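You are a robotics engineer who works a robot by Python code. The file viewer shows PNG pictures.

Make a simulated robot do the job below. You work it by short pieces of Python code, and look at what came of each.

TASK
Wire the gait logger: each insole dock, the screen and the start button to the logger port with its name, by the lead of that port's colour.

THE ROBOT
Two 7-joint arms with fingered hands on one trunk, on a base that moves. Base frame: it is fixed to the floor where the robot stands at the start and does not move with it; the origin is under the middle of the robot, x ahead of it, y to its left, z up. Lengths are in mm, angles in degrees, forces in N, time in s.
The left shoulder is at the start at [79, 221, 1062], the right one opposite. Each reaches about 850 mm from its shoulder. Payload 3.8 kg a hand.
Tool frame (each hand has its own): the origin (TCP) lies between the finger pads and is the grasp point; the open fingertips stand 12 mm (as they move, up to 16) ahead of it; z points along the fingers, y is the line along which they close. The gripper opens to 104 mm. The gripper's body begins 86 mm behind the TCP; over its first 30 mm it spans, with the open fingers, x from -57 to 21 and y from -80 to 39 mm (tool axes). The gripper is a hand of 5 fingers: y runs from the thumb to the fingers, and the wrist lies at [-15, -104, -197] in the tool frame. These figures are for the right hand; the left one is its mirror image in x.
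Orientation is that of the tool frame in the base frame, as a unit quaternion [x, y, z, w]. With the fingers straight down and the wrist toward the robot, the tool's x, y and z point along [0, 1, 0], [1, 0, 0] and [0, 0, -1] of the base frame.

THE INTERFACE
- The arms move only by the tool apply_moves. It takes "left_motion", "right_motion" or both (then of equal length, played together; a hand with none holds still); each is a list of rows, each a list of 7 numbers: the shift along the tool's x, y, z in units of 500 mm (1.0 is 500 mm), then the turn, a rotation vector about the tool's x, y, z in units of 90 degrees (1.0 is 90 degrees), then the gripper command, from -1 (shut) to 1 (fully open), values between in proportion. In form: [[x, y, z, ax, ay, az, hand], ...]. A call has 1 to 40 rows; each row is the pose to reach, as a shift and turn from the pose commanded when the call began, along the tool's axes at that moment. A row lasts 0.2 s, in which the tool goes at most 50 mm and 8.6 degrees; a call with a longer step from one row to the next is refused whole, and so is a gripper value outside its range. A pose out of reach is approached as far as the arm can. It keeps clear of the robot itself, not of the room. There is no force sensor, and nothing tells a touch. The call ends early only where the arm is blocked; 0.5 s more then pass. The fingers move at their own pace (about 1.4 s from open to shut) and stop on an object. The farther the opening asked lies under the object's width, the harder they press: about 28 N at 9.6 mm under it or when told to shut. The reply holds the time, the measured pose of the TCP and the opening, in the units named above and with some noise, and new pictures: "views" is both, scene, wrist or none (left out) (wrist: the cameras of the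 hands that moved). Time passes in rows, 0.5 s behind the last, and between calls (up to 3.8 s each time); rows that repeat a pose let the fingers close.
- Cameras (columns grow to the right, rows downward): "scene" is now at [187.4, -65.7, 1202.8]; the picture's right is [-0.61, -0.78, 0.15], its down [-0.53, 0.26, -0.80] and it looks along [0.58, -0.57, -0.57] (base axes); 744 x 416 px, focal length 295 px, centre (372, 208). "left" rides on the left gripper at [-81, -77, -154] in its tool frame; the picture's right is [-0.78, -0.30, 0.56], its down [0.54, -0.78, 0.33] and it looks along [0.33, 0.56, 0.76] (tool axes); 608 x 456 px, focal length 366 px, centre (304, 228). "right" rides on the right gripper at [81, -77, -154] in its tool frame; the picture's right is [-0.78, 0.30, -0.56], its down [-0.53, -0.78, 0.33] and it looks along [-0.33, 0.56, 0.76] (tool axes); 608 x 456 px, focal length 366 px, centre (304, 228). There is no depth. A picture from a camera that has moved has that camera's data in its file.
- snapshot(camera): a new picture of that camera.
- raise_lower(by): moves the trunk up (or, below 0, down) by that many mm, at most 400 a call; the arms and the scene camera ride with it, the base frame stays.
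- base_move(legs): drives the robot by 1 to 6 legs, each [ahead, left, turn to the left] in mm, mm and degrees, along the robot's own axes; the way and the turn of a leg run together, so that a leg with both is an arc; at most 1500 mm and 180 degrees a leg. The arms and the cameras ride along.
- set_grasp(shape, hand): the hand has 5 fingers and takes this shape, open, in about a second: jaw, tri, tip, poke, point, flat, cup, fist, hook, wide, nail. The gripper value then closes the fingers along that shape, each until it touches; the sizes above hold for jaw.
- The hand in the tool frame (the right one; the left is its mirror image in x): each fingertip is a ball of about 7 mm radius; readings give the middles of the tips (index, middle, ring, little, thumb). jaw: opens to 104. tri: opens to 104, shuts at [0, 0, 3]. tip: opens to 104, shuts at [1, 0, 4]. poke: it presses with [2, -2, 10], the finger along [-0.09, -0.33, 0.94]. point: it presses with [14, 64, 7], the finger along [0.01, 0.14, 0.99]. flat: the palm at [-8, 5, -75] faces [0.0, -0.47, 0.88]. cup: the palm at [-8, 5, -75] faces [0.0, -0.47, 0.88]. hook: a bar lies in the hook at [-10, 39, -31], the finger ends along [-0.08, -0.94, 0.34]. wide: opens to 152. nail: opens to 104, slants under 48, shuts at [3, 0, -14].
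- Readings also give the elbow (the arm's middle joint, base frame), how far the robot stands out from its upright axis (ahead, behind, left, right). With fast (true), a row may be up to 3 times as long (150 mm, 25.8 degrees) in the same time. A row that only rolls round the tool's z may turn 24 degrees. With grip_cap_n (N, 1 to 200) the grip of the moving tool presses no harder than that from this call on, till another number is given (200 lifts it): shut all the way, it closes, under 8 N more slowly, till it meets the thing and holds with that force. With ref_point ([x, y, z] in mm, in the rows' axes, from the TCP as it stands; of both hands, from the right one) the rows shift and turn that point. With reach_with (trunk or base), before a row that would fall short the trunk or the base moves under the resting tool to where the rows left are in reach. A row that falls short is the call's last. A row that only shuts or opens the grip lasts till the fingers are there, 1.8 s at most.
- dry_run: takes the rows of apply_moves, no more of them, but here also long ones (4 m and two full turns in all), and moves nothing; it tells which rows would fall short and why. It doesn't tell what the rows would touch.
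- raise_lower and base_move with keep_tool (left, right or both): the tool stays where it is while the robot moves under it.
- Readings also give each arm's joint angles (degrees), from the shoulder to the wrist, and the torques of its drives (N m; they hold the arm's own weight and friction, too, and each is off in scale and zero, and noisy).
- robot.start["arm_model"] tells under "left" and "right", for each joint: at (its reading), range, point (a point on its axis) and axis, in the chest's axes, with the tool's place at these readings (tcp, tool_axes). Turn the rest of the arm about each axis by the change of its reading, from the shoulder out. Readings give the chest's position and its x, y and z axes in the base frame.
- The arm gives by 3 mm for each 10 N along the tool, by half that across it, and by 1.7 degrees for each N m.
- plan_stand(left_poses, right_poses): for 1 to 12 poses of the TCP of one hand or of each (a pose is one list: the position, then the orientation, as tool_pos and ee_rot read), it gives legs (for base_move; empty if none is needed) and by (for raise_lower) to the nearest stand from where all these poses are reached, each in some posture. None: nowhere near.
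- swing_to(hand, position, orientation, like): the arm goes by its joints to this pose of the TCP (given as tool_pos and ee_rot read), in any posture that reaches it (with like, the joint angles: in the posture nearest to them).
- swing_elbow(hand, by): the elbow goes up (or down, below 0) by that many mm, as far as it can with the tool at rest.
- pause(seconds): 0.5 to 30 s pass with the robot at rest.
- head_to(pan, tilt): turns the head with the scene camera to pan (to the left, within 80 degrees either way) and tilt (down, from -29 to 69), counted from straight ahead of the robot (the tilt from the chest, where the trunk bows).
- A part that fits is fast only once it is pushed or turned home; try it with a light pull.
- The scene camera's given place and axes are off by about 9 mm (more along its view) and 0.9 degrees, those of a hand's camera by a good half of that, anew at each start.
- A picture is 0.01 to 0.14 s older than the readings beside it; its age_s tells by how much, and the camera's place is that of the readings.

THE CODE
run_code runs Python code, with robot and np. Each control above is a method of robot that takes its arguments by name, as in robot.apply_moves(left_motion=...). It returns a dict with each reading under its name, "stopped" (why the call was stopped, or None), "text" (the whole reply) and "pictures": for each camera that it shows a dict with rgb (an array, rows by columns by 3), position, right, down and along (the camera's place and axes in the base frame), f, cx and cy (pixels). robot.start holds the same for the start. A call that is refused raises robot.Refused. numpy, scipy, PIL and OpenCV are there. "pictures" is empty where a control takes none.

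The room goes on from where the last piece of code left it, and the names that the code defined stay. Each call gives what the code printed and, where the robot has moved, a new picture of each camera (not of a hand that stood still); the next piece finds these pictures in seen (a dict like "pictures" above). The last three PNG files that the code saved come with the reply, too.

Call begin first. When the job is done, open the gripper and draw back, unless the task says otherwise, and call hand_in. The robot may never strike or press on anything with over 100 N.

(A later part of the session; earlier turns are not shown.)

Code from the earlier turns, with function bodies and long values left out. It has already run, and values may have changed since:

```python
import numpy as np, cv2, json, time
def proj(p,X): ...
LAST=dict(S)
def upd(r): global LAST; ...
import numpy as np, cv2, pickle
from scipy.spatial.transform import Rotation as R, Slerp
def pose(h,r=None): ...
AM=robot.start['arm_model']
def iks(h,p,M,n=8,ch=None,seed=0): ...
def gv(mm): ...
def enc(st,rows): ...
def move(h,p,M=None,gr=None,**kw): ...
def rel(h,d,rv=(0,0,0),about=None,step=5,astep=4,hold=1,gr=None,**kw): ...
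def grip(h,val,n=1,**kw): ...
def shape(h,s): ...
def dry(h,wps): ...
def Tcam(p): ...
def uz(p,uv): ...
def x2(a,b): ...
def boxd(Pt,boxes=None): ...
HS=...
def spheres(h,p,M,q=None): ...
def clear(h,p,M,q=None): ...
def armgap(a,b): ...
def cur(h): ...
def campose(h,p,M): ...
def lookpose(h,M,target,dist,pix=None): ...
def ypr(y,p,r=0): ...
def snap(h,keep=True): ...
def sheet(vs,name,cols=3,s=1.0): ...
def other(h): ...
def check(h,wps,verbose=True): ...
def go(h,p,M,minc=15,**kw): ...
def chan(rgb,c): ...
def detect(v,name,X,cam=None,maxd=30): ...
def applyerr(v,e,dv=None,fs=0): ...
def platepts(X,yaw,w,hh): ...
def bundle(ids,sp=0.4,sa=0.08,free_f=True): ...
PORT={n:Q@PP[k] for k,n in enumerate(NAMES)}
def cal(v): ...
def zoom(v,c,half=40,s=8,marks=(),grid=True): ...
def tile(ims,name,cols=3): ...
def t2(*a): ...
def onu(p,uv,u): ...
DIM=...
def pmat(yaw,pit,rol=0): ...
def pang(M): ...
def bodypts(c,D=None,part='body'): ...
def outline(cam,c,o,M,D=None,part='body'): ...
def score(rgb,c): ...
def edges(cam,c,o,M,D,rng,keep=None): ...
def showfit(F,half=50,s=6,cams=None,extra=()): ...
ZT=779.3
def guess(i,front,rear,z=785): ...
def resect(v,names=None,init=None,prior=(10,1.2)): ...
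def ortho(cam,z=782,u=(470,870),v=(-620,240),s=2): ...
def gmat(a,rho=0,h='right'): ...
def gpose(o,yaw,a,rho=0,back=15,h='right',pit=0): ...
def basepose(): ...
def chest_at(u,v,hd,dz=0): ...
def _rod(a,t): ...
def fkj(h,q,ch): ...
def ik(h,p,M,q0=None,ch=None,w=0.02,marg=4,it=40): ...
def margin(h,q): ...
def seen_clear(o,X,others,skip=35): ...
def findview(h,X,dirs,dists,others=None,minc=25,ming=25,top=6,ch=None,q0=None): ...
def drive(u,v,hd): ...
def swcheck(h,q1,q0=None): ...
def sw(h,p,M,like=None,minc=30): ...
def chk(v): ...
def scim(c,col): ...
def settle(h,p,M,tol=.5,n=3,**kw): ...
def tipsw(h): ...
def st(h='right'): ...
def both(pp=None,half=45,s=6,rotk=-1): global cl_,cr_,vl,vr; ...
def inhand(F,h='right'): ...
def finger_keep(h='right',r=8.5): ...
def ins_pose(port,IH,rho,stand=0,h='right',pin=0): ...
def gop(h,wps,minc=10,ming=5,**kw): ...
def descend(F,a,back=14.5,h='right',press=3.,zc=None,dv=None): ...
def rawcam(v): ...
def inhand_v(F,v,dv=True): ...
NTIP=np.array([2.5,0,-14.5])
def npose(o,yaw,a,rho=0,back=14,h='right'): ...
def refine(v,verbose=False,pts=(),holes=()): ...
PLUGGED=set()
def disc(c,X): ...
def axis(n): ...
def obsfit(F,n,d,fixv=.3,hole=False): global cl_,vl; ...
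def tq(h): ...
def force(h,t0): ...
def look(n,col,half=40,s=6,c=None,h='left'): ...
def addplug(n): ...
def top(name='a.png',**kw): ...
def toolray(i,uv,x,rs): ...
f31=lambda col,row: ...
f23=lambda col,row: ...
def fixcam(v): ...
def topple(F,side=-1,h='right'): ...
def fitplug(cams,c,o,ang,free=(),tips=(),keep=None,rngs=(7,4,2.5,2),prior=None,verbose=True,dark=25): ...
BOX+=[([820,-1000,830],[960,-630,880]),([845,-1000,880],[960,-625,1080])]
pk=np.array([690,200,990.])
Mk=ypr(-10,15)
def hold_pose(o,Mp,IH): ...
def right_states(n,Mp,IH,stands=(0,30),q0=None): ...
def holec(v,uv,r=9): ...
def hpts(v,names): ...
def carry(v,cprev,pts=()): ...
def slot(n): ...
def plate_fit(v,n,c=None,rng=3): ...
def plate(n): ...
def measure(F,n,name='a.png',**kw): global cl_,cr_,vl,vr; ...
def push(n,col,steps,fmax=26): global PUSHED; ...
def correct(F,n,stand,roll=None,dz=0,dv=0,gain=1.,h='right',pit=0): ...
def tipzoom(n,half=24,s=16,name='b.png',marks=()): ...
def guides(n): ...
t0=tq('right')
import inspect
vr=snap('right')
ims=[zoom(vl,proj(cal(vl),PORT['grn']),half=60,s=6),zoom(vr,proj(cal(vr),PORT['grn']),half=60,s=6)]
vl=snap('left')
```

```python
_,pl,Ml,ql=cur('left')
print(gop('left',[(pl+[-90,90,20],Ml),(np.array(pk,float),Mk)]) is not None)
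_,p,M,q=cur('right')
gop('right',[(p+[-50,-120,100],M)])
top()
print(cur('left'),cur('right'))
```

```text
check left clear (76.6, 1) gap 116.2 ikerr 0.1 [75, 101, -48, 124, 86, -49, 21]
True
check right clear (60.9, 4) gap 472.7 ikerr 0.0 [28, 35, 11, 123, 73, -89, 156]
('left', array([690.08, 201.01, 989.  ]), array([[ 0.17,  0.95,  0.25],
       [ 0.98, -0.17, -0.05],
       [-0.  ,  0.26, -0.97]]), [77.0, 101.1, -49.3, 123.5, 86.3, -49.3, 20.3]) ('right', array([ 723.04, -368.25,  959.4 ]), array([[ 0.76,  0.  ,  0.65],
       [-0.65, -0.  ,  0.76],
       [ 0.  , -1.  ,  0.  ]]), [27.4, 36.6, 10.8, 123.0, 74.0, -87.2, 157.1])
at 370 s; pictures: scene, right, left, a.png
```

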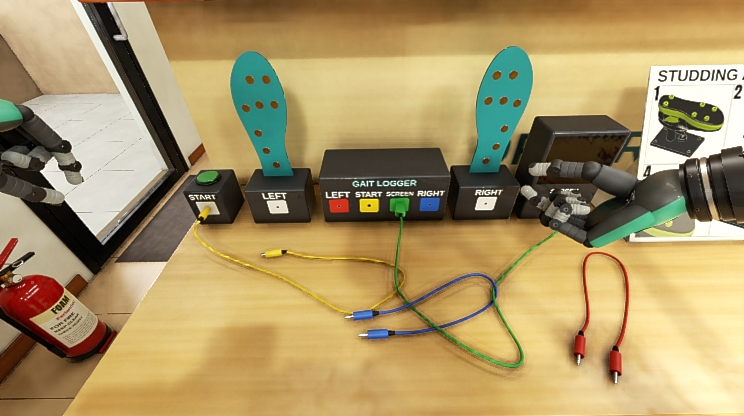

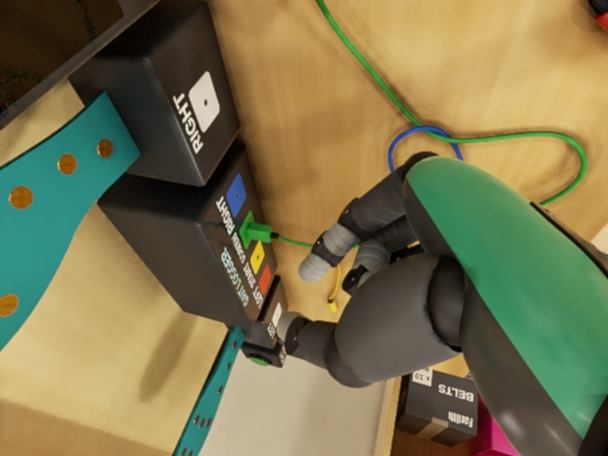

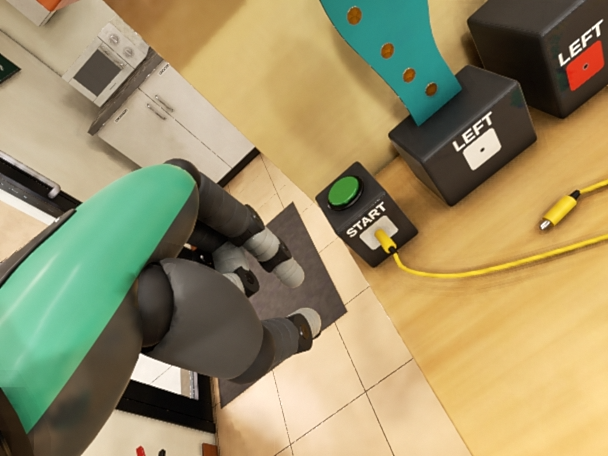

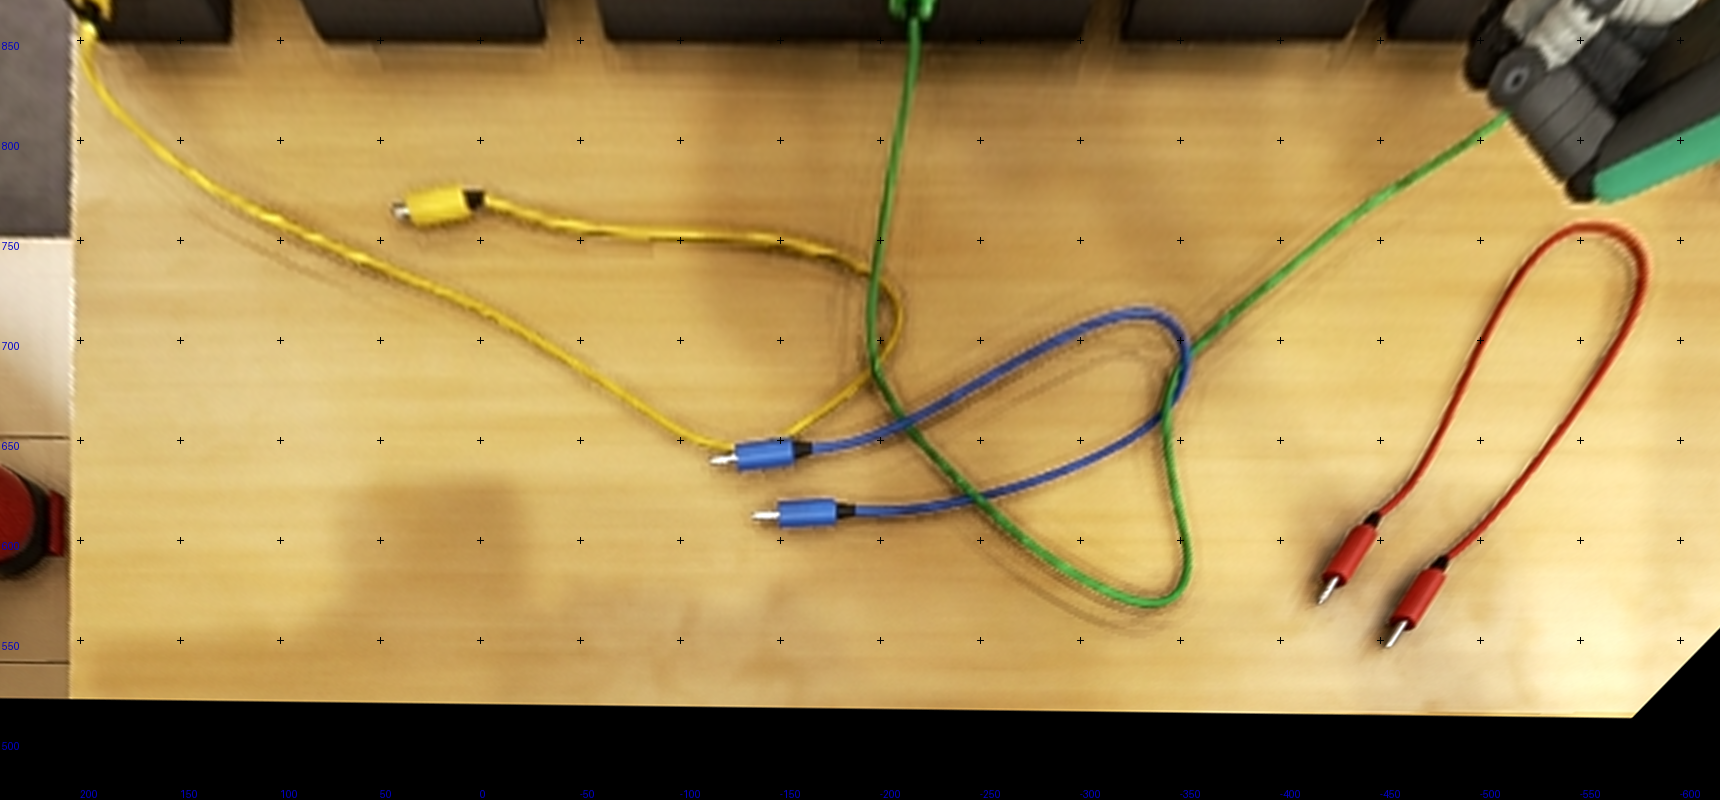

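```python
print(basepose(), BOX.keys() if isinstance(BOX,dict) else len(BOX))
print(PLUGGED, NTIP, DIM)
for a in (10,15,20):
    IH=(NTIP+gmat(a).T@np.array([15,0,-2.5]),gmat(a).T)
    for rho in (0,5,10,15,20,25,30):
        p,M=ins_pose(PORT['yel'],IH,rho,0,pin=0)
        print(a,rho,p.round(1),clear('right',p,M))
print(HS.keys() if isinstance(HS,dict) else HS)
```

```text
[ 182.06 -153.74   -0.34] 18
{'dSTART', 'grn', 'dSCREEN'} [  2.5   0.  -14.5] {'r': {'L': 27.3, 'a': 5.82, 'b': 5.82, 'pin': 14, 'pa': 1.75, 'pb': 1.75}, 'b': {'L': 27.3, 'a': 5.82, 'b': 5.82, 'pin': 14, 'pa': 1.75, 'pb': 1.75}, 'y': {'L': 27.4, 'a': 5.9, 'b': 5.9, 'pin': 9.5, 'pa': 2.75, 'pb': 2.75}, 'g': {'L': 27.2, 'a': 8.7, 'b': 5.57, 'pin': 9, 'pa': 6, 'pb': 2.25}}
10 0 [ 833.  -152.1  811.7] (4.0, 2)
10 5 [ 833.  -151.1  811.8] (4.0, 2)
10 10 [ 833.  -150.   811.9] (4.0, 2)
10 15 [ 833.  -149.   812.2] (4.0, 2)
10 20 [ 833.  -147.9  812.5] (3.7, 4)
10 25 [ 833.  -147.   812.9] (1.0, 4)
10 30 [ 833.  -146.   813.4] (-1.2, 4)
15 0 [ 834.3 -152.1  811.8] (6.2, 2)
15 5 [ 834.3 -151.1  811.8] (6.2, 2)
15 10 [ 834.3 -150.   812. ] (6.2, 2)
15 15 [ 834.3 -149.   812.2] (6.1, 4)
15 20 [ 834.3 -148.   812.5] (3.3, 4)
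15 25 [ 834.3 -147.   812.9] (1.0, 4)
15 30 [ 834.3 -146.   813.4] (-0.7, 4)
20 0 [ 835.6 -152.1  812. ] (6.6, 0)
20 5 [ 835.6 -151.1  812. ] (6.6, 0)
20 10 [ 835.6 -150.   812.2] (6.6, 0)
20 15 [ 835.6 -149.   812.4] (5.5, 4)
20 20 [ 835.6 -148.   812.7] (3.1, 4)
20 25 [ 835.6 -147.1  813.1] (1.2, 4)
20 30 [ 835.6 -146.1  813.6] (0.2, 4)
[[   0.   12.  -18.   12.]
 [   0.  -14.  -18.   12.]
 [   5.   25.  -40.   13.]
 [   0.  -30.  -42.   15.]
 [ -12.   28.  -42.   13.]
 [ -28.   26.  -45.   13.]
 [ -44.   22.  -52.   13.]
 [   8.   22.  -75.   16.]
 [ -15.   22.  -78.   17.]
 [ -42.   18.  -80.   16.]
 [   0.  -42.  -75.   22.]
 [ -15.  -25. -105.   40.]
 [ -35.  -25. -105.   25.]
 [ -15.  -60. -140.   45.]
 [ -15. -104. -197.   52.]
 [  81.  -77. -154.   30.]
 [  45.  -80. -160.   28.]]
at 370 s; pictures: none, as the robot has not moved
```

```python
a=15
IH=(NTIP+gmat(a).T@np.array([15,0,-2.5]),gmat(a).T)
oY=np.array([764,35,785.1]); yawY=100
pp_,Mp_=npose(np.r_[oY[:2],ZT+8],yawY,a,back=14)
rng=np.array([AM['right'][i]['range'] for i in range(7)]) if isinstance(AM['right'],list) else None
print(rng if rng is not None else AM['right'].keys())
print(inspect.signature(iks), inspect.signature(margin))
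r_=ik('right',pp_,Mp_); print(r_)
```

```text
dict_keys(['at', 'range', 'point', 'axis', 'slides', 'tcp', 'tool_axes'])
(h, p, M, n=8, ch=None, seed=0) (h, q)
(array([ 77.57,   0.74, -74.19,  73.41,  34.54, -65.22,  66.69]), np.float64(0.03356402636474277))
at 370 s; pictures: none, as the robot has not moved
```

```python
print(AM['right']['range'])
RNG=np.array(AM['right']['range'])
def mg(q): return np.minimum(q-RNG[:,0],RNG[:,1]-q)
t_=time.time()
for (bu,bv) in [(182,-154),(180,-50),(180,40),(180,110),(130,110),(220,110)]:
    ch=chest_at(bu,bv,0)
    q1,e1=ik('right',pp_,Mp_,ch=ch)
    print((bu,bv),'pick',q1.round(),round(e1,1))
    for rho in (10,15):
        pi_,Mi=ins_pose(PORT['yel'],IH,rho,0,pin=0)
        # follow path
        q=q1.copy()
        sl=Slerp([0,1],R.from_matrix([Mp_,Mi]))
        p0=pp_+[0,0,60]; p1=pi_+[-60,0,20]
        for s in np.linspace(0,1,12):
            q,e=ik('right',p0+(p1-p0)*s,sl(s).as_matrix(),q0=q,ch=ch)
        q2,e2=ik('right',pi_,Mi,q0=q,ch=ch)
        print('    rho',rho,q.round(),round(e,1),q2.round(),round(e2,1),mg(q2).min().round(1))
print(time.time()-t_)
```

```text
[[-66.0, 170.0], [-23.0, 147.0], [-147.0, 147.0], [2.0, 144.0], [-164.0, 164.0], [-115.0, 115.0], [-172.0, 172.0]]
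(182, -154) pick [ 77.   1. -74.  74.  34. -65.  67.] 0.0
    rho 10 [ 108.    4. -101.   71.   75. -102.  162.] 0.1 [101.  -5. -95.  48.  65. -99. 148.] 0.1 16.2
    rho 15 [ 106.    8.  -97.   75.   74. -100.  163.] 0.1 [101.  -1. -93.  52.  66. -97. 150.] 0.1 18.4
(180, -50) pick [ 69.  18. -65.  90.  35. -68.  59.] 0.0
    rho 10 [ 108.   23. -100.   87.   71. -101.  159.] 0.1 [102.  15. -96.  68.  64. -98. 148.] 0.1 17.2
    rho 15 [ 105.   26.  -95.   89.   70. -100.  159.] 0.1 [101.  18. -93.  70.  65. -96. 148.] 0.1 19.2
(180, 40) pick [ 62.  30. -55.  99.  39. -68.  50.] 0.0
    rho 10 [ 104.   38.  -95.   95.   64. -101.  152.] 0.1 [100.  30. -93.  77.  60. -97. 143.] 0.1 18.2
    rho 15 [102.  41. -92.  96.  65. -99. 151.] 0.1 [ 99.  32. -90.  78.  62. -95. 142.] 0.1 20.5
(180, 110) pick [ 55.  38. -47. 103.  44. -67.  42.] 0.0
    rho 10 [ 100.   48.  -90.   98.   60. -100.  144.] 0.1 [ 98.  39. -89.  80.  57. -95. 137.] 0.1 19.8
    rho 15 [ 99.  51. -87.  98.  62. -97. 143.] 0.1 [ 96.  41. -86.  80.  59. -93. 136.] 0.1 22.3
(130, 110) pick [ 61.  32. -48.  90.  46. -64.  36.] 0.0
    rho 10 [ 99.  41. -88.  83.  58. -98. 137.] 0.1 [ 97.  29. -86.  61.  54. -92. 128.] 0.1 23.3
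    rho 15 [ 98.  43. -86.  84.  61. -95. 136.] 0.1 [ 96.  31. -84.  62.  58. -90. 127.] 0.1 25.4
(220, 110) pick [ 50.  42. -45. 113.  42. -68.  46.] 0.0
    rho 10 [ 101.   54.  -91.  108.   61. -102.  148.] 0.1 [ 98.  45. -90.  92.  58. -97. 142.] 0.1 17.5
    rho 15 [ 98.  56. -87. 108.  63. -99. 147.] 0.1 [ 96.  47. -87.  92.  60. -95. 141.] 0.1 20.1
4.697596788406372
at 370 s; pictures: none, as the robot has not moved
```

```python
drive(175,-30,0)
print(basepose())
shape('right','nail')
grip('right',gv(22),n=1)
a=15
IH=(NTIP+gmat(a).T@np.array([15,0,-2.5]),gmat(a).T)
q0=np.array([102,18,-94,70,64,-97,148.])
OTH=[]
for s_ in (0,30):
    pi_,Mi=ins_pose(PORT['yel'],IH,14,s_,pin=0)
    qi,e=ik('right',pi_,Mi,q0=q0); OTH.append(('right',pi_,Mi,qi)); print(qi.round(),e)
res=findview('left',PORT['yel']+[-5,0,0],[(az,el) for az in (-45,-55,-65,-75,-80) for el in (0,10,20,30)],[150,180,210],others=OTH,top=14)
for r_ in res: print(round(r_[0],1),r_[1].round(),np.round(r_[3]),r_[4])
```

```text
base [173.75 -30.85  -0.74]
[173.75 -30.85  -0.74]
[100.  19. -91.  69.  63. -96. 146.] 0.09622837317033515
[100.  23. -93.  79.  64. -98. 151.] 0.11002945851426485
6.6 [ 715.   -118.79  853.66] [62, 25, -49, 87, 94, -69, 122] (-80, 30, 210, (510, 110), 31.6, 28.7)
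6.6 [ 715. -119.  854.] [ 62.  25. -49.  87.  94. -69. 122.] (-80, 30, 210, (510, 110), 31.6, 28.7)
at 375 s; pictures: scene, right, left
```

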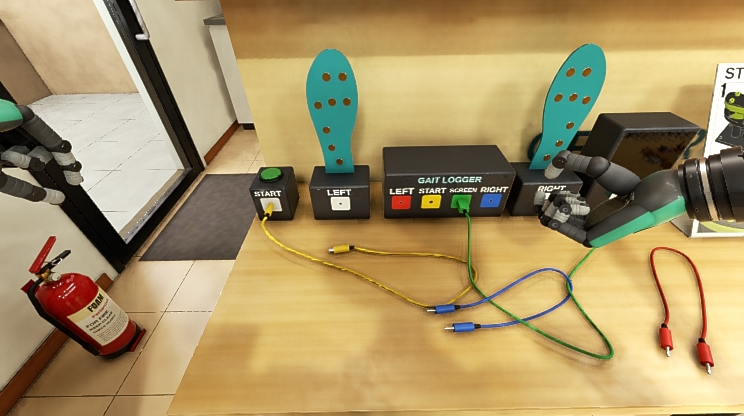

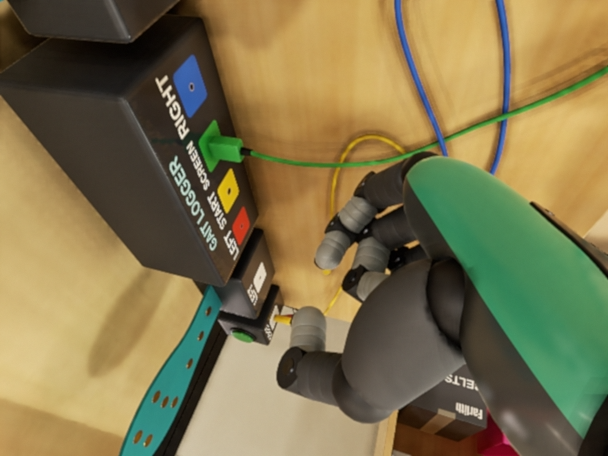

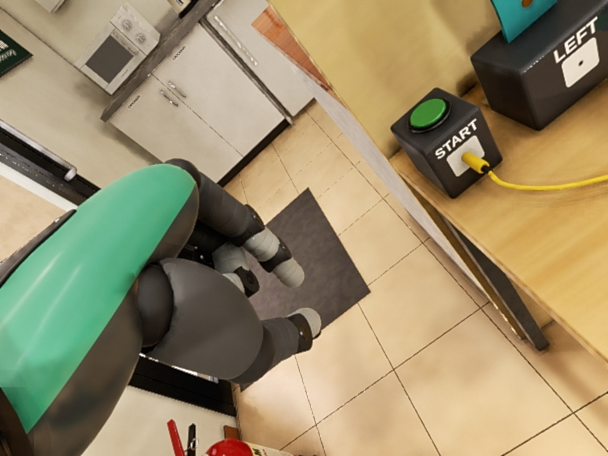

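```python
for q0_ in (None,[60,40,-50,100,60,-30,-50],[62,25,-49,87,94,-69,122]):
    print('seed',q0_)
    res=findview('left',PORT['yel']+[-5,0,0],[(az,el) for az in (-30,-45,-60,-70,-80) for el in (-2,5,12,22,32)],[170,210,250],others=OTH,top=8,minc=14,ming=18,q0=q0_)
for az in (-30,-45,-60,-70,-80):
    row=[]
    for el in (-2,5,12,22,32):
        d=np.array([np.cos(np.radians(el))*np.cos(np.radians(az)),np.cos(np.radians(el))*np.sin(np.radians(az)),-np.sin(np.radians(el))])
        X=PORT['yel']+[-5,0,0]; row.append(round(seen_clear(X-d*200,X,OTH),1))
    print(az,row)
```

```text
seed None
11.5 [712.15 -66.15 845.57] [63, 32, -50, 89, 94, -71, 105] (-80, 32, 250, (510, 110), 25.2, 68.4)
10.6 [708.98 -83.28 871.68] [63, 31, -49, 91, 96, -72, 122] (-80, 32, 250, (510, 110), 51.2, 41.8)
9.3 [ 700.77 -112.93  880.66] [61, 31, -50, 102, 86, -63, 144] (-70, 32, 250, (510, 110), 60.1, 27.9)
9.3 [698.28 -96.24 854.19] [60, 34, -52, 101, 85, -62, 127] (-70, 32, 250, (510, 110), 33.8, 52.0)
8.8 [708.04 -73.33 847.58] [57, 33, -48, 89, 103, -65, 105] (-80, 22, 250, (510, 110), 16.7, 68.8)
7.5 [ 699.03 -107.15  871.2 ] [55, 35, -50, 102, 95, -51, 134] (-70, 22, 250, (510, 110), 38.7, 41.7)
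6.9 [ 714.87 -116.68  850.49] [63, 25, -50, 87, 92, -71, 121] (-80, 32, 210, (510, 110), 30.0, 31.1)
5.9 [742.59 -80.96 841.43] [65, 28, -50, 93, 76, -75, 143] (-80, 32, 250, (500, 250), 31.9, 46.0)
seed [60, 40, -50, 100, 60, -30, -50]
6.1 [ 698.25 -174.41  883.39] [89, 33, -95, 114, 25, -28, -119] (-45, 22, 250, (510, 110), 50.1, 21.0)
5.4 [ 718.78 -159.07  844.02] [79, 33, -83, 106, 64, -27, -115] (-45, 5, 250, (510, 370), 36.4, 24.9)
5.3 [708.04 -73.33 847.58] [108, 38, -119, 89, -10, 38, -110] (-80, 22, 250, (510, 110), 16.7, 68.8)
4.6 [ 753.47 -124.74  842.32] [77, 31, -72, 97, 85, -45, -140] (-60, 12, 250, (430, 350), 40.2, 19.4)
4.5 [855.38 -14.5  900.58] [47, 26, -37, 100, 30, -21, -29] (-45, 12, 250, (510, 110), 22.4, 35.6)
4.0 [ 706.47 -104.73  887.94] [99, 43, -110, 100, 10, 25, -102] (-70, 12, 250, (510, 110), 41.5, 31.0)
3.7 [712.29 -74.5  867.2 ] [86, 41, -99, 85, -1, 47, -105] (-80, 5, 250, (510, 110), 14.7, 59.7)
3.6 [704.67 -97.96 877.92] [83, 44, -96, 97, 4, 29, -105] (-70, 5, 250, (510, 110), 24.5, 44.4)
seed [62, 25, -49, 87, 94, -69, 122]
20.0 [708.98 -83.28 871.68] [63, 31, -49, 91, 96, -72, 122] (-80, 32, 250, (510, 110), 51.2, 41.8)
19.6 [712.15 -66.15 845.57] [63, 32, -49, 89, 94, -72, 105] (-80, 32, 250, (510, 110), 25.2, 68.4)
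16.8 [ 714.87 -116.68  850.49] [64, 26, -51, 87, 93, -70, 121] (-80, 32, 210, (510, 110), 30.0, 31.1)
16.8 [ 700.77 -112.93  880.66] [60, 31, -50, 102, 86, -63, 143] (-70, 32, 250, (510, 110), 60.1, 27.9)
16.6 [708.04 -73.33 847.58] [54, 31, -44, 89, 100, -67, 106] (-80, 22, 250, (510, 110), 16.7, 68.8)
16.6 [698.28 -96.24 854.19] [59, 33, -51, 101, 84, -63, 127] (-70, 32, 250, (510, 110), 33.8, 52.0)
15.0 [710.02 -84.92 876.69] [55, 30, -43, 91, 103, -67, 122] (-80, 22, 250, (510, 110), 37.2, 41.3)
14.5 [742.59 -80.96 841.43] [68, 30, -55, 93, 80, -71, 144] (-80, 32, 250, (500, 250), 31.9, 46.0)
-30 [np.float64(3.0), np.float64(0.2), np.float64(-0.6), np.float64(-1.5), np.float64(-8.6)]
-45 [np.float64(7.4), np.float64(5.6), np.float64(4.2), np.float64(3.1), np.float64(-0.8)]
-60 [np.float64(8.8), np.float64(7.1), np.float64(5.8), np.float64(4.7), np.float64(0.4)]
-70 [np.float64(10.8), np.float64(9.2), np.float64(8.0), np.float64(6.9), np.float64(3.4)]
-80 [np.float64(13.2), np.float64(11.8), np.float64(10.7), np.float64(9.6), np.float64(7.3)]
at 375 s; pictures: none, as the robot has not moved
```

```python
pp_,Mp_=npose(np.r_[oY[:2],ZT+8],yawY,a,back=14)
qh,e=ik('right',pp_+[-10,0,70],Mp_,q0=[69,18,-65,90,35,-68,59]); print(qh,e)
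_,p,M,q=cur('right')
print(swcheck('right',qh))
print(check('right',[(p+[-40,60,20],M),(pp_+[-30,-60,130],Mp_),(pp_+[-10,0,70],Mp_)]))
```

```text
[ 78.65  21.89 -66.23  96.16  43.81 -73.14  61.44] 0.017865797977537835
swing right clear (47.5, 5) gap 207.2 range [ 715.03 -248.02  842.64] [756.2   22.64 960.47]
(47.5, 207.2)
check right clear (47.5, 5) gap 207.2 ikerr 0.1 [75, 20, -62, 96, 41, -75, 59]
(47.5, 207.2, np.float64(0.059346016616404804))
at 375 s; pictures: none, as the robot has not moved
```

```python
gop('right',[(p+[-40,60,20],M),(pp_+[-30,-60,130],Mp_),(pp_+[-5,0,45],Mp_)])
vr=snap('right'); cr_=refine(vr,True)
F=fitplug([cr_],'y',oY,[yawY,0,0],prior=[20,20,.05,30,.1,1],keep=finger_keep(),rngs=(12,7,4,2.5,2))
tile(showfit(F,half=60,s=7),'a.png',cols=1); st()
```

```text
check right clear (41.5, 5) gap 220.2 ikerr 0.1 [73, 20, -63, 94, 39, -72, 58]
view 198 right [] 0 [0. 0. 0. 0. 0. 0.]
fit y o [762.9   33.42 785.1 ] ang [100.2  -0.    0. ] n [29] med 0.1 sd [0.23 0.23 0.05 1.51 0.1  0.  ]
[762.57  24.56 816.4 ] tips [780.67  26.73 829.06 744.83  19.23 831.98] tq [20.23, -1.76, 4.38, 5.5, -0.41, 0.94, -0.01] op 21.7
at 381 s; pictures: scene, right, a.png
```

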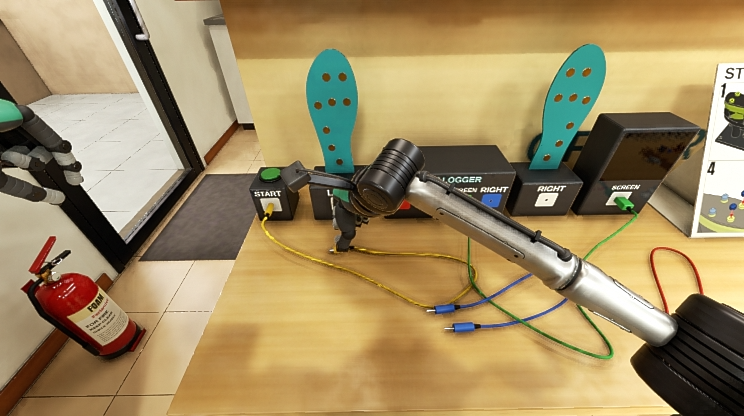

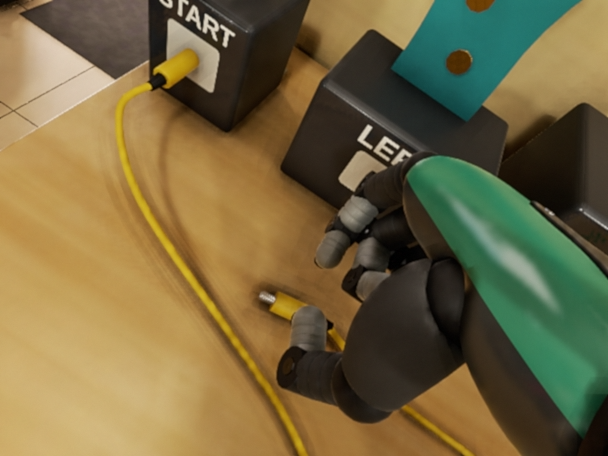

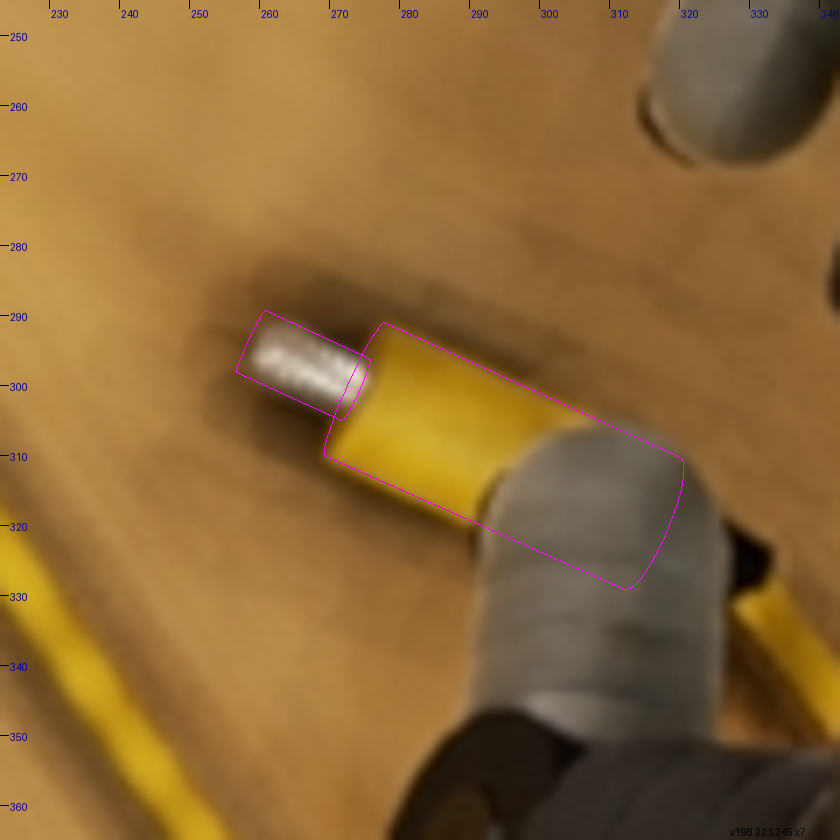

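```python
oY=F['o'].copy(); yawY=F['ang'][0]
pp_,Mp_=npose(np.r_[oY[:2],ZT+8],yawY,a,back=14)
move('right',pp_+[0,0,14],Mp_,step=12)
vr=snap('right'); cr_=refine(vr,True)
F=fitplug([cr_],'y',oY,[yawY,0,0],prior=[20,20,.05,30,.1,1],keep=finger_keep())
tile(showfit(F,half=70,s=6),'a.png',cols=1); st(); t0=tq('right') if 'h' in inspect.signature(tq).parameters else tq()
print(pp_,t0)
```

```text
view 199 right [] 0 [0. 0. 0. 0. 0. 0.]
fit y o [763.29  31.78 785.1 ] ang [100.75  -0.     0.  ] n [35] med 0.14 sd [0.2  0.18 0.05 0.83 0.1  0.  ]
[766.29  19.72 787.4 ] tips [784.38  21.89 800.06 748.54  14.39 802.98] tq [20.51, -2.71, 4.18, 5.43, -0.38, 0.94, -0.01] op 21.7
[765.14  20.95 772.65] [20.51 -2.71  4.18  5.43 -0.38  0.94 -0.01]
at 382 s; pictures: scene, right, a.png
```

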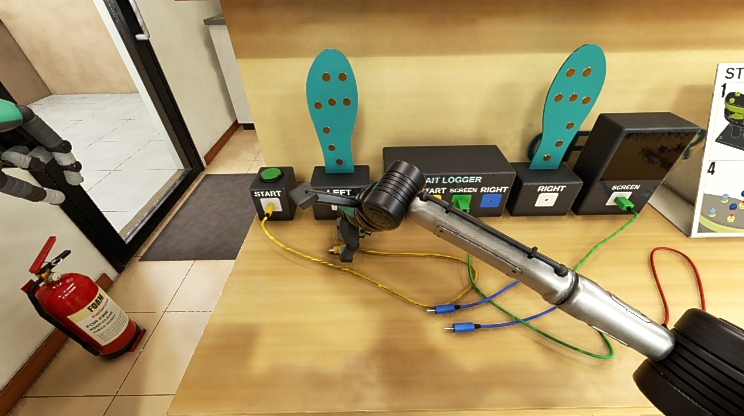

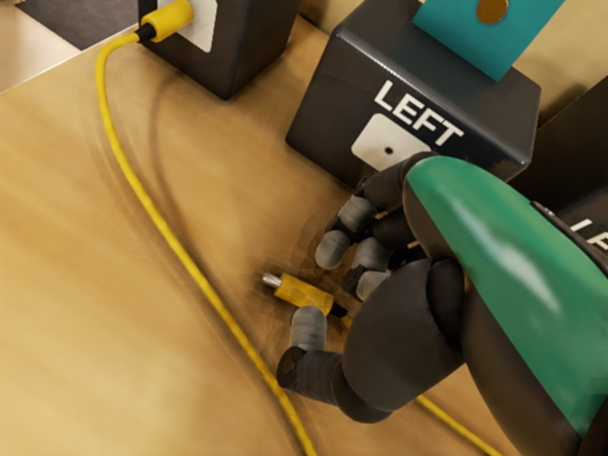

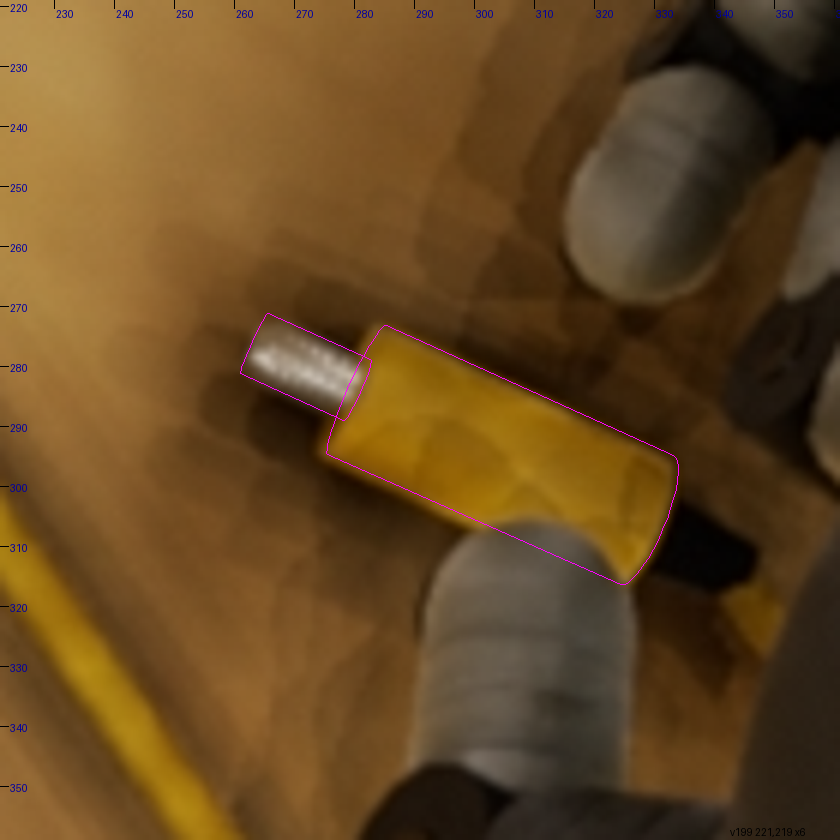

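```python
rel('right',[-0.7,0,-10]); st(); print(force('right',t0))
for k in range(4):
    rel('right',[0,0,-1.5]); st(); f=force('right',t0); print(f)
    if abs(f[2])>2.5: break
```

```text
[764.22  20.16 778.7 ] tips [782.31  22.28 791.38 746.46  14.83 794.25] tq [20.11, -1.75, 4.34, 5.74, -0.4, 0.94, 0.01] op 21.7
[-0.59 -0.87  0.51]
[763.4   20.09 778.2 ] tips [781.49  22.21 790.88 745.64  14.75 793.75] tq [20.06, -2.69, 4.16, 5.21, -0.41, 0.94, -0.03] op 21.7
[ 0.47  0.24 -0.68]
[765.14  20.27 775.4 ] tips [783.26  22.43 788.03 747.42  14.92 791.  ] tq [20.16, -2.55, 4.18, 5.56, -0.35, 0.85, -0.03] op 21.7
[-0.63 -0.44  0.14]
[763.97  19.97 773.3 ] tips [782.06  22.09 785.98 746.21  14.64 788.85] tq [21.03, -2.76, 4.06, 5.17, -0.27, 0.93, -0.11] op 21.7
[ 0.05 -0.01 -0.06]
[763.59  20.15 773.  ] tips [781.96  22.38 786.31 745.83  14.79 788.55] tq [18.49, -1.38, 3.36, 5.19, -0.2, 0.45, -0.05] op 21.8
[-1.82 -1.59 -1.68]
at 385 s; pictures: scene, right
```

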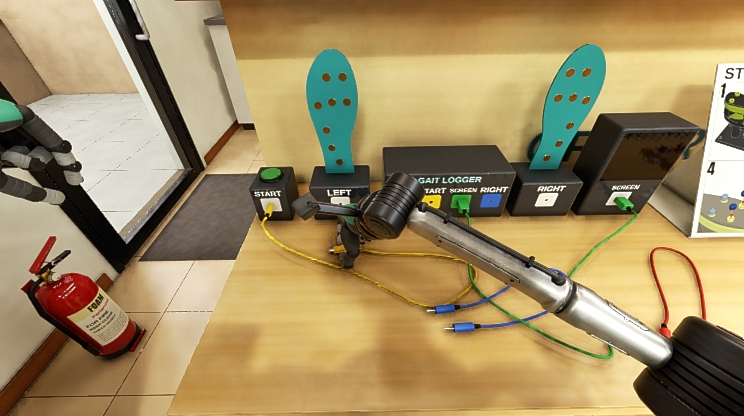

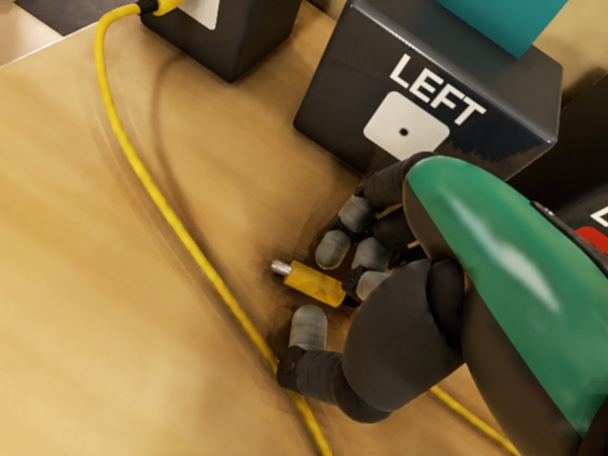

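```python
grip('right',-1,n=2,grip_cap_n=5); st()
rel('right',[0,0,14],step=7); st()
v1=snap('right')
for c_ in (9,14,20):
    grip('right',-1,n=2,grip_cap_n=c_); st()
v2=snap('right')
c0=np.array([305,285.])
tile([zoom(v1,c0,half=60,s=6),zoom(v2,c0,half=60,s=6)],'a.png',cols=2)
```

```text
[763.44  19.99 772.9 ] tips [772.99  22.64 786.1  749.59  16.59 788.58] tq [18.34, -1.37, 3.41, 4.86, -0.25, 0.56, -0.04] op 9.0
[765.05  19.61 785.3 ] tips [774.64  22.28 798.48 752.21  16.56 799.93] tq [21.1, -2.8, 4.25, 5.06, -0.31, 0.9, -0.06] op 6.9
[765.21  19.77 785.5 ] tips [774.63  21.15 800.21 752.36  16.72 800.13] tq [20.53, -2.49, 4.03, 5.45, -0.33, 0.86, -0.03] op 7.1
[765.21  19.77 785.5 ] tips [774.22  22.27 799.7  752.51  14.8  801.48] tq [20.77, -1.98, 4.09, 5.44, -0.34, 0.87, -0.04] op 6.2
[765.21  19.77 785.4 ] tips [774.22  22.27 799.6  752.75  15.68 800.25] tq [20.6, -2.17, 4.14, 5.49, -0.32, 0.84, -0.03] op 5.7
at 388 s; pictures: scene, right, a.png
```

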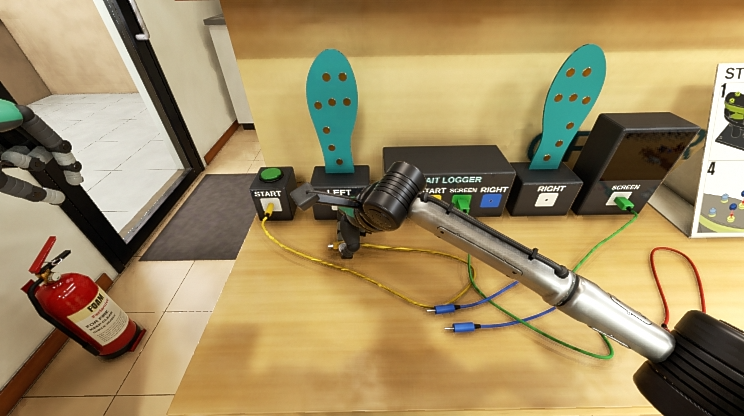

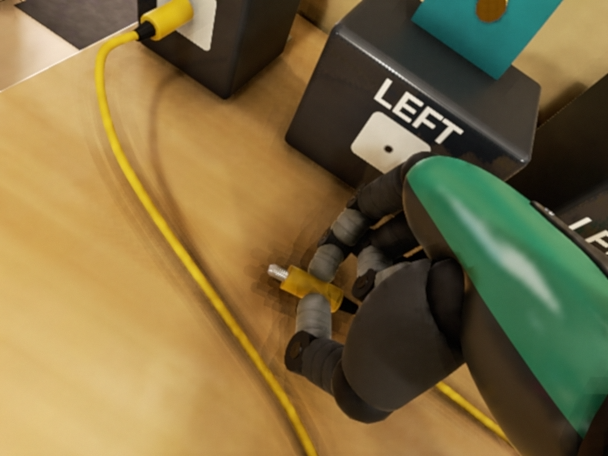

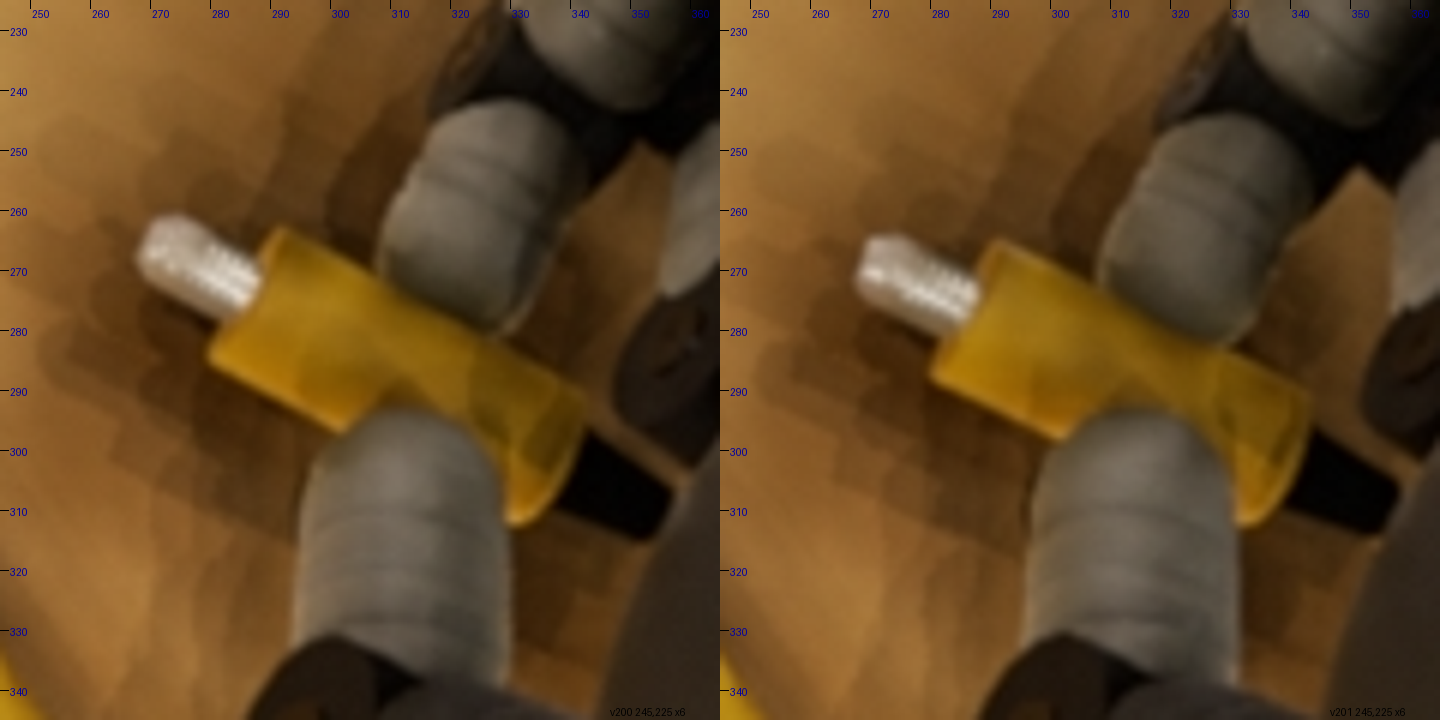

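```python
IH=(NTIP+gmat(a).T@np.array([15,0,-2.5]),gmat(a).T)
rho=13
p,M=pose('right')
pi_,Mi=ins_pose(PORT['yel'],IH,rho,35,pin=9.5)
sl=Slerp([0,1],R.from_matrix([M,Mi]))
wps=[(p+[-5,0,35],M),(np.array([745,-60,830.]),sl(.5).as_matrix()),(pi_+[-20,10,10],sl(.95).as_matrix()),(pi_,Mi)]
print(pi_); print(check('right',wps)); print(dry('right',wps)[:400])
```

```text
[ 789.79 -149.39  812.11]
check right clear (11.1, 2) gap 220.9 ikerr 0.0 [81, 22, -67, 83, 41, -112, 144]
(11.1, 220.9, np.float64(0.03148341507761274))
every row is in reach
right fingertips at the last pose, as now bent (base frame): [[690.0, -414.0, 825.0], [668.0, -405.0, 867.0], [652.0, -397.0, 869.0], [640.0, -392.0, 871.0], [695.0, -393.0, 831.0]]
at 388 s; pictures: scene
```

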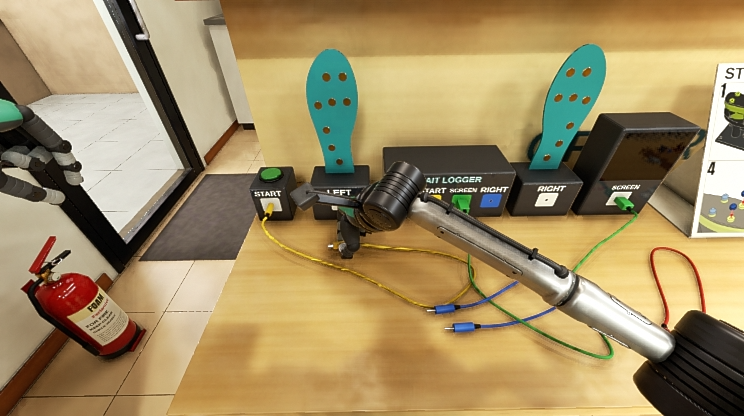

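```python
gop('right',wps,minc=5,step=20,astep=6)
st(); print(cur('right'))
```

```text
check right clear (11.1, 2) gap 220.9 ikerr 0.0 [81, 22, -67, 83, 41, -112, 144]
[ 788.21 -149.48  813.3 ] tips [ 789.71 -160.65  824.46  787.25 -140.93  830.26] tq [22.57, -1.07, 3.85, 4.08, -0.49, -0.39, 0.02] op 5.2
('right', array([ 788.21, -149.48,  813.3 ]), array([[ 0.97, -0.01,  0.26],
       [-0.07, -0.97,  0.21],
       [ 0.25, -0.22, -0.94]]), [79.6, 21.0, -64.2, 83.8, 38.5, -114.1, 142.7])
at 393 s; pictures: scene, right
```

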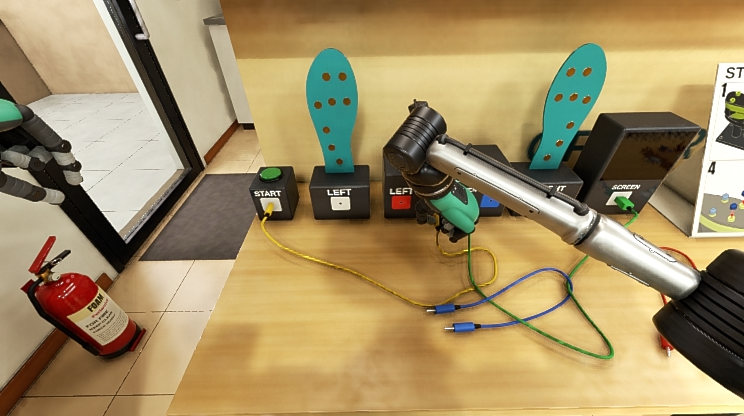

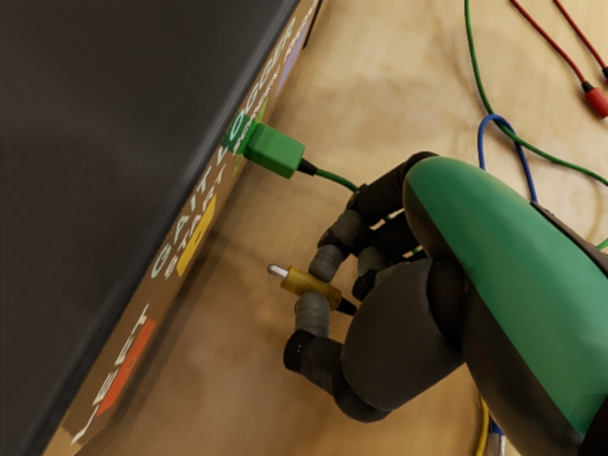

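```python
print(LAST['right_elbow'] if 'right_elbow' in LAST else [k for k in LAST if 'elbow' in k])
upd(robot.swing_elbow(hand='right',by=70)); print(cur('right'))
OTH=[cur('right')]
for s_ in (0,):
    pi_,Mi=ins_pose(PORT['yel'],IH,rho,s_,pin=0)
    qi,e=ik('right',pi_,Mi,w=0.005); OTH.append(('right',pi_,Mi,qi)); print(qi.round(),e)
allr=[]
for q0_ in ([62,25,-49,87,94,-69,122],[47,26,-37,100,30,-21,-29],[80,35,-85,100,50,-27,-115]):
    print('seed',q0_)
    allr.append(findview('left',PORT['yel']+[-5,0,0],[(az,el) for az in (-45,-60,-70,-80) for el in (0,10,20,30)],[190,215,240],others=OTH,top=6,minc=15,ming=18,q0=q0_))
```

```text
[370.3, -485.5, 958.8]
('right', array([ 788.34, -149.54,  812.9 ]), array([[ 0.96, -0.01,  0.26],
       [-0.06, -0.97,  0.21],
       [ 0.25, -0.22, -0.94]]), [95.1, 24.9, -85.6, 83.7, 58.0, -103.9, 152.2])
[ 96.  19. -86.  69.  57. -99. 144.] 0.08347139678144891
seed [62, 25, -49, 87, 94, -69, 122]
17.2 [710.49 -93.21 868.66] [62, 29, -48, 90, 96, -70, 123] (-80, 30, 240, (510, 110), 46.6, 31.7)
16.3 [712.28 -77.13 841.77] [61, 30, -49, 88, 94, -70, 106] (-80, 30, 240, (510, 110), 19.5, 57.4)
14.6 [ 714.25 -114.53  856.16] [62, 26, -50, 87, 95, -69, 122] (-80, 30, 215, (510, 110), 34.1, 21.5)
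12.0 [ 700.82 -104.4   847.12] [58, 32, -51, 99, 84, -61, 126] (-70, 30, 240, (510, 110), 24.9, 40.6)
11.1 [711.98 -93.4  873.08] [54, 28, -43, 90, 103, -66, 121] (-80, 20, 240, (510, 110), 28.3, 32.2)
10.6 [744.04 -88.87 833.25] [66, 29, -55, 92, 79, -69, 143] (-80, 30, 240, (500, 250), 22.0, 36.9)
seed [47, 26, -37, 100, 30, -21, -29]
5.6 [859.82 -20.91 898.2 ] [47, 25, -38, 98, 29, -17, -30] (-45, 10, 240, (510, 110), 18.1, 31.5)
5.1 [710.49 -93.21 868.66] [97, 39, -97, 90, -45, 45, -71] (-80, 30, 240, (510, 110), 46.6, 31.7)
2.1 [ 714.25 -114.53  856.16] [97, 35, -98, 87, -44, 43, -72] (-80, 30, 215, (510, 110), 34.1, 21.5)
1.7 [ 740.9  -101.33  853.56] [120, 28, -122, 90, -36, 36, -43] (-80, 30, 240, (500, 250), 44.5, 18.4)
1.5 [ 700.82 -104.4   847.12] [103, 39, -107, 99, -54, 28, -66] (-70, 30, 240, (510, 110), 24.9, 40.6)
1.4 [ 709.31 -111.96  883.48] [76, 42, -83, 98, -28, 27, -75] (-70, 10, 240, (510, 110), 34.9, 21.7)
seed [80, 35, -85, 100, 50, -27, -115]
5.6 [ 709.31 -111.96  883.48] [105, 38, -120, 98, 33, 28, -121] (-70, 10, 240, (510, 110), 34.9, 21.7)
1.3 [713.46 -87.78 869.85] [107, 34, -125, 86, 22, 45, -118] (-80, 10, 240, (510, 110), 16.1, 41.6)
0.8 [859.82 -20.91 898.2 ] [40, 15, -27, 98, 42, -23, -54] (-45, 10, 240, (510, 110), 18.1, 31.5)
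-2.4 [ 726.38 -126.18  819.41] [96, 31, -95, 100, 85, -44, -151] (-60, 20, 240, (510, 370), 15.7, 26.2)
-4.8 [ 698.84 -135.92  868.51] [86, 40, -100, 105, 22, 6, -126] (-60, 10, 240, (510, 110), 21.4, 20.7)
-5.7 [ 734.02 -105.61  867.25] [116, 29, -130, 88, 19, 30, -134] (-80, 30, 240, (400, 110), 28.9, 20.4)
at 394 s; pictures: scene
```

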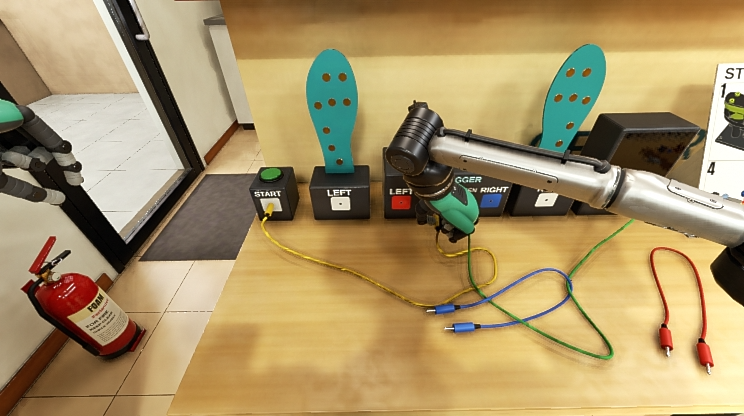

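```python
_,plo,Mlo,qlo,info=allr[0][4]; print(info)
print(cur('left'))
pw=plo+[-50,130,70]
qw,e=ik('left',pw,Mlo,q0=qlo); print(qw,e)
print(swcheck('left',qw))
```

```text
(-80, 20, 240, (510, 110), 28.3, 32.2)
('left', array([683.52, 321.97, 989.2 ]), array([[ 0.18,  0.95,  0.25],
       [ 0.98, -0.17, -0.05],
       [-0.  ,  0.26, -0.97]]), [77.0, 101.0, -49.3, 123.5, 86.2, -49.2, 20.3])
[ 45.81  49.97 -27.85 106.61 117.74 -73.33 122.93] 0.03425214260594562
swing left clear (71.5, 15) gap 107.0 range [661.98  36.6  943.06] [689.5  323.78 990.9 ]
(71.5, 107.0)
at 394 s; pictures: none, as the robot has not moved
```

```python
sw('left',pw,Mlo,like=qw)
gop('left',[(plo,Mlo)],minc=15,ming=15,step=25)
print(cur('left'))
vl=snap('left'); vr=snap('right')
cl_=refine(vl,True); cr_=refine(vr,True)
p,M=pose('right'); o=p+M@IH[0]
F=fitplug([cl_,cr_],'y',o,[0,0,0],prior=[3,3,3,8,8,1],keep=finger_keep())
tile(showfit(F,half=50,s=7,extra=[]),'a.png',cols=2)
```

```text
swing left clear (71.5, 15) gap 107.0 range [661.98  36.6  943.06] [689.53 323.78 990.9 ]
left [61.7, 61.1, -49.7, 106.5, 131.9, -63.3, 115.4] [ 1.5   0.31 -1.48]
check left clear (28.3, 15) gap 32.1 ikerr 0.0 [66, 36, -60, 90, 117, -56, 117]
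('left', array([712.95, -93.35, 874.3 ]), array([[-1.  , -0.07, -0.03],
       [ 0.05, -0.24, -0.97],
       [ 0.06, -0.97,  0.24]]), [65.5, 35.7, -59.3, 89.7, 117.2, -56.0, 117.1])
view 202 left [] 0 [0. 0. 0. 0. 0. 0.]
view 203 right ['yel'] 0 [ 0.07 -0.3   1.11 -0.03 -0.    0.  ]
fit y o [ 803.74 -152.79  824.08] ang [-5.16 -1.47  0.  ] n [21, 32] med 0.19 sd [0.14 0.25 0.25 0.82 1.87 0.  ]
at 399 s; pictures: scene, left, a.png
```

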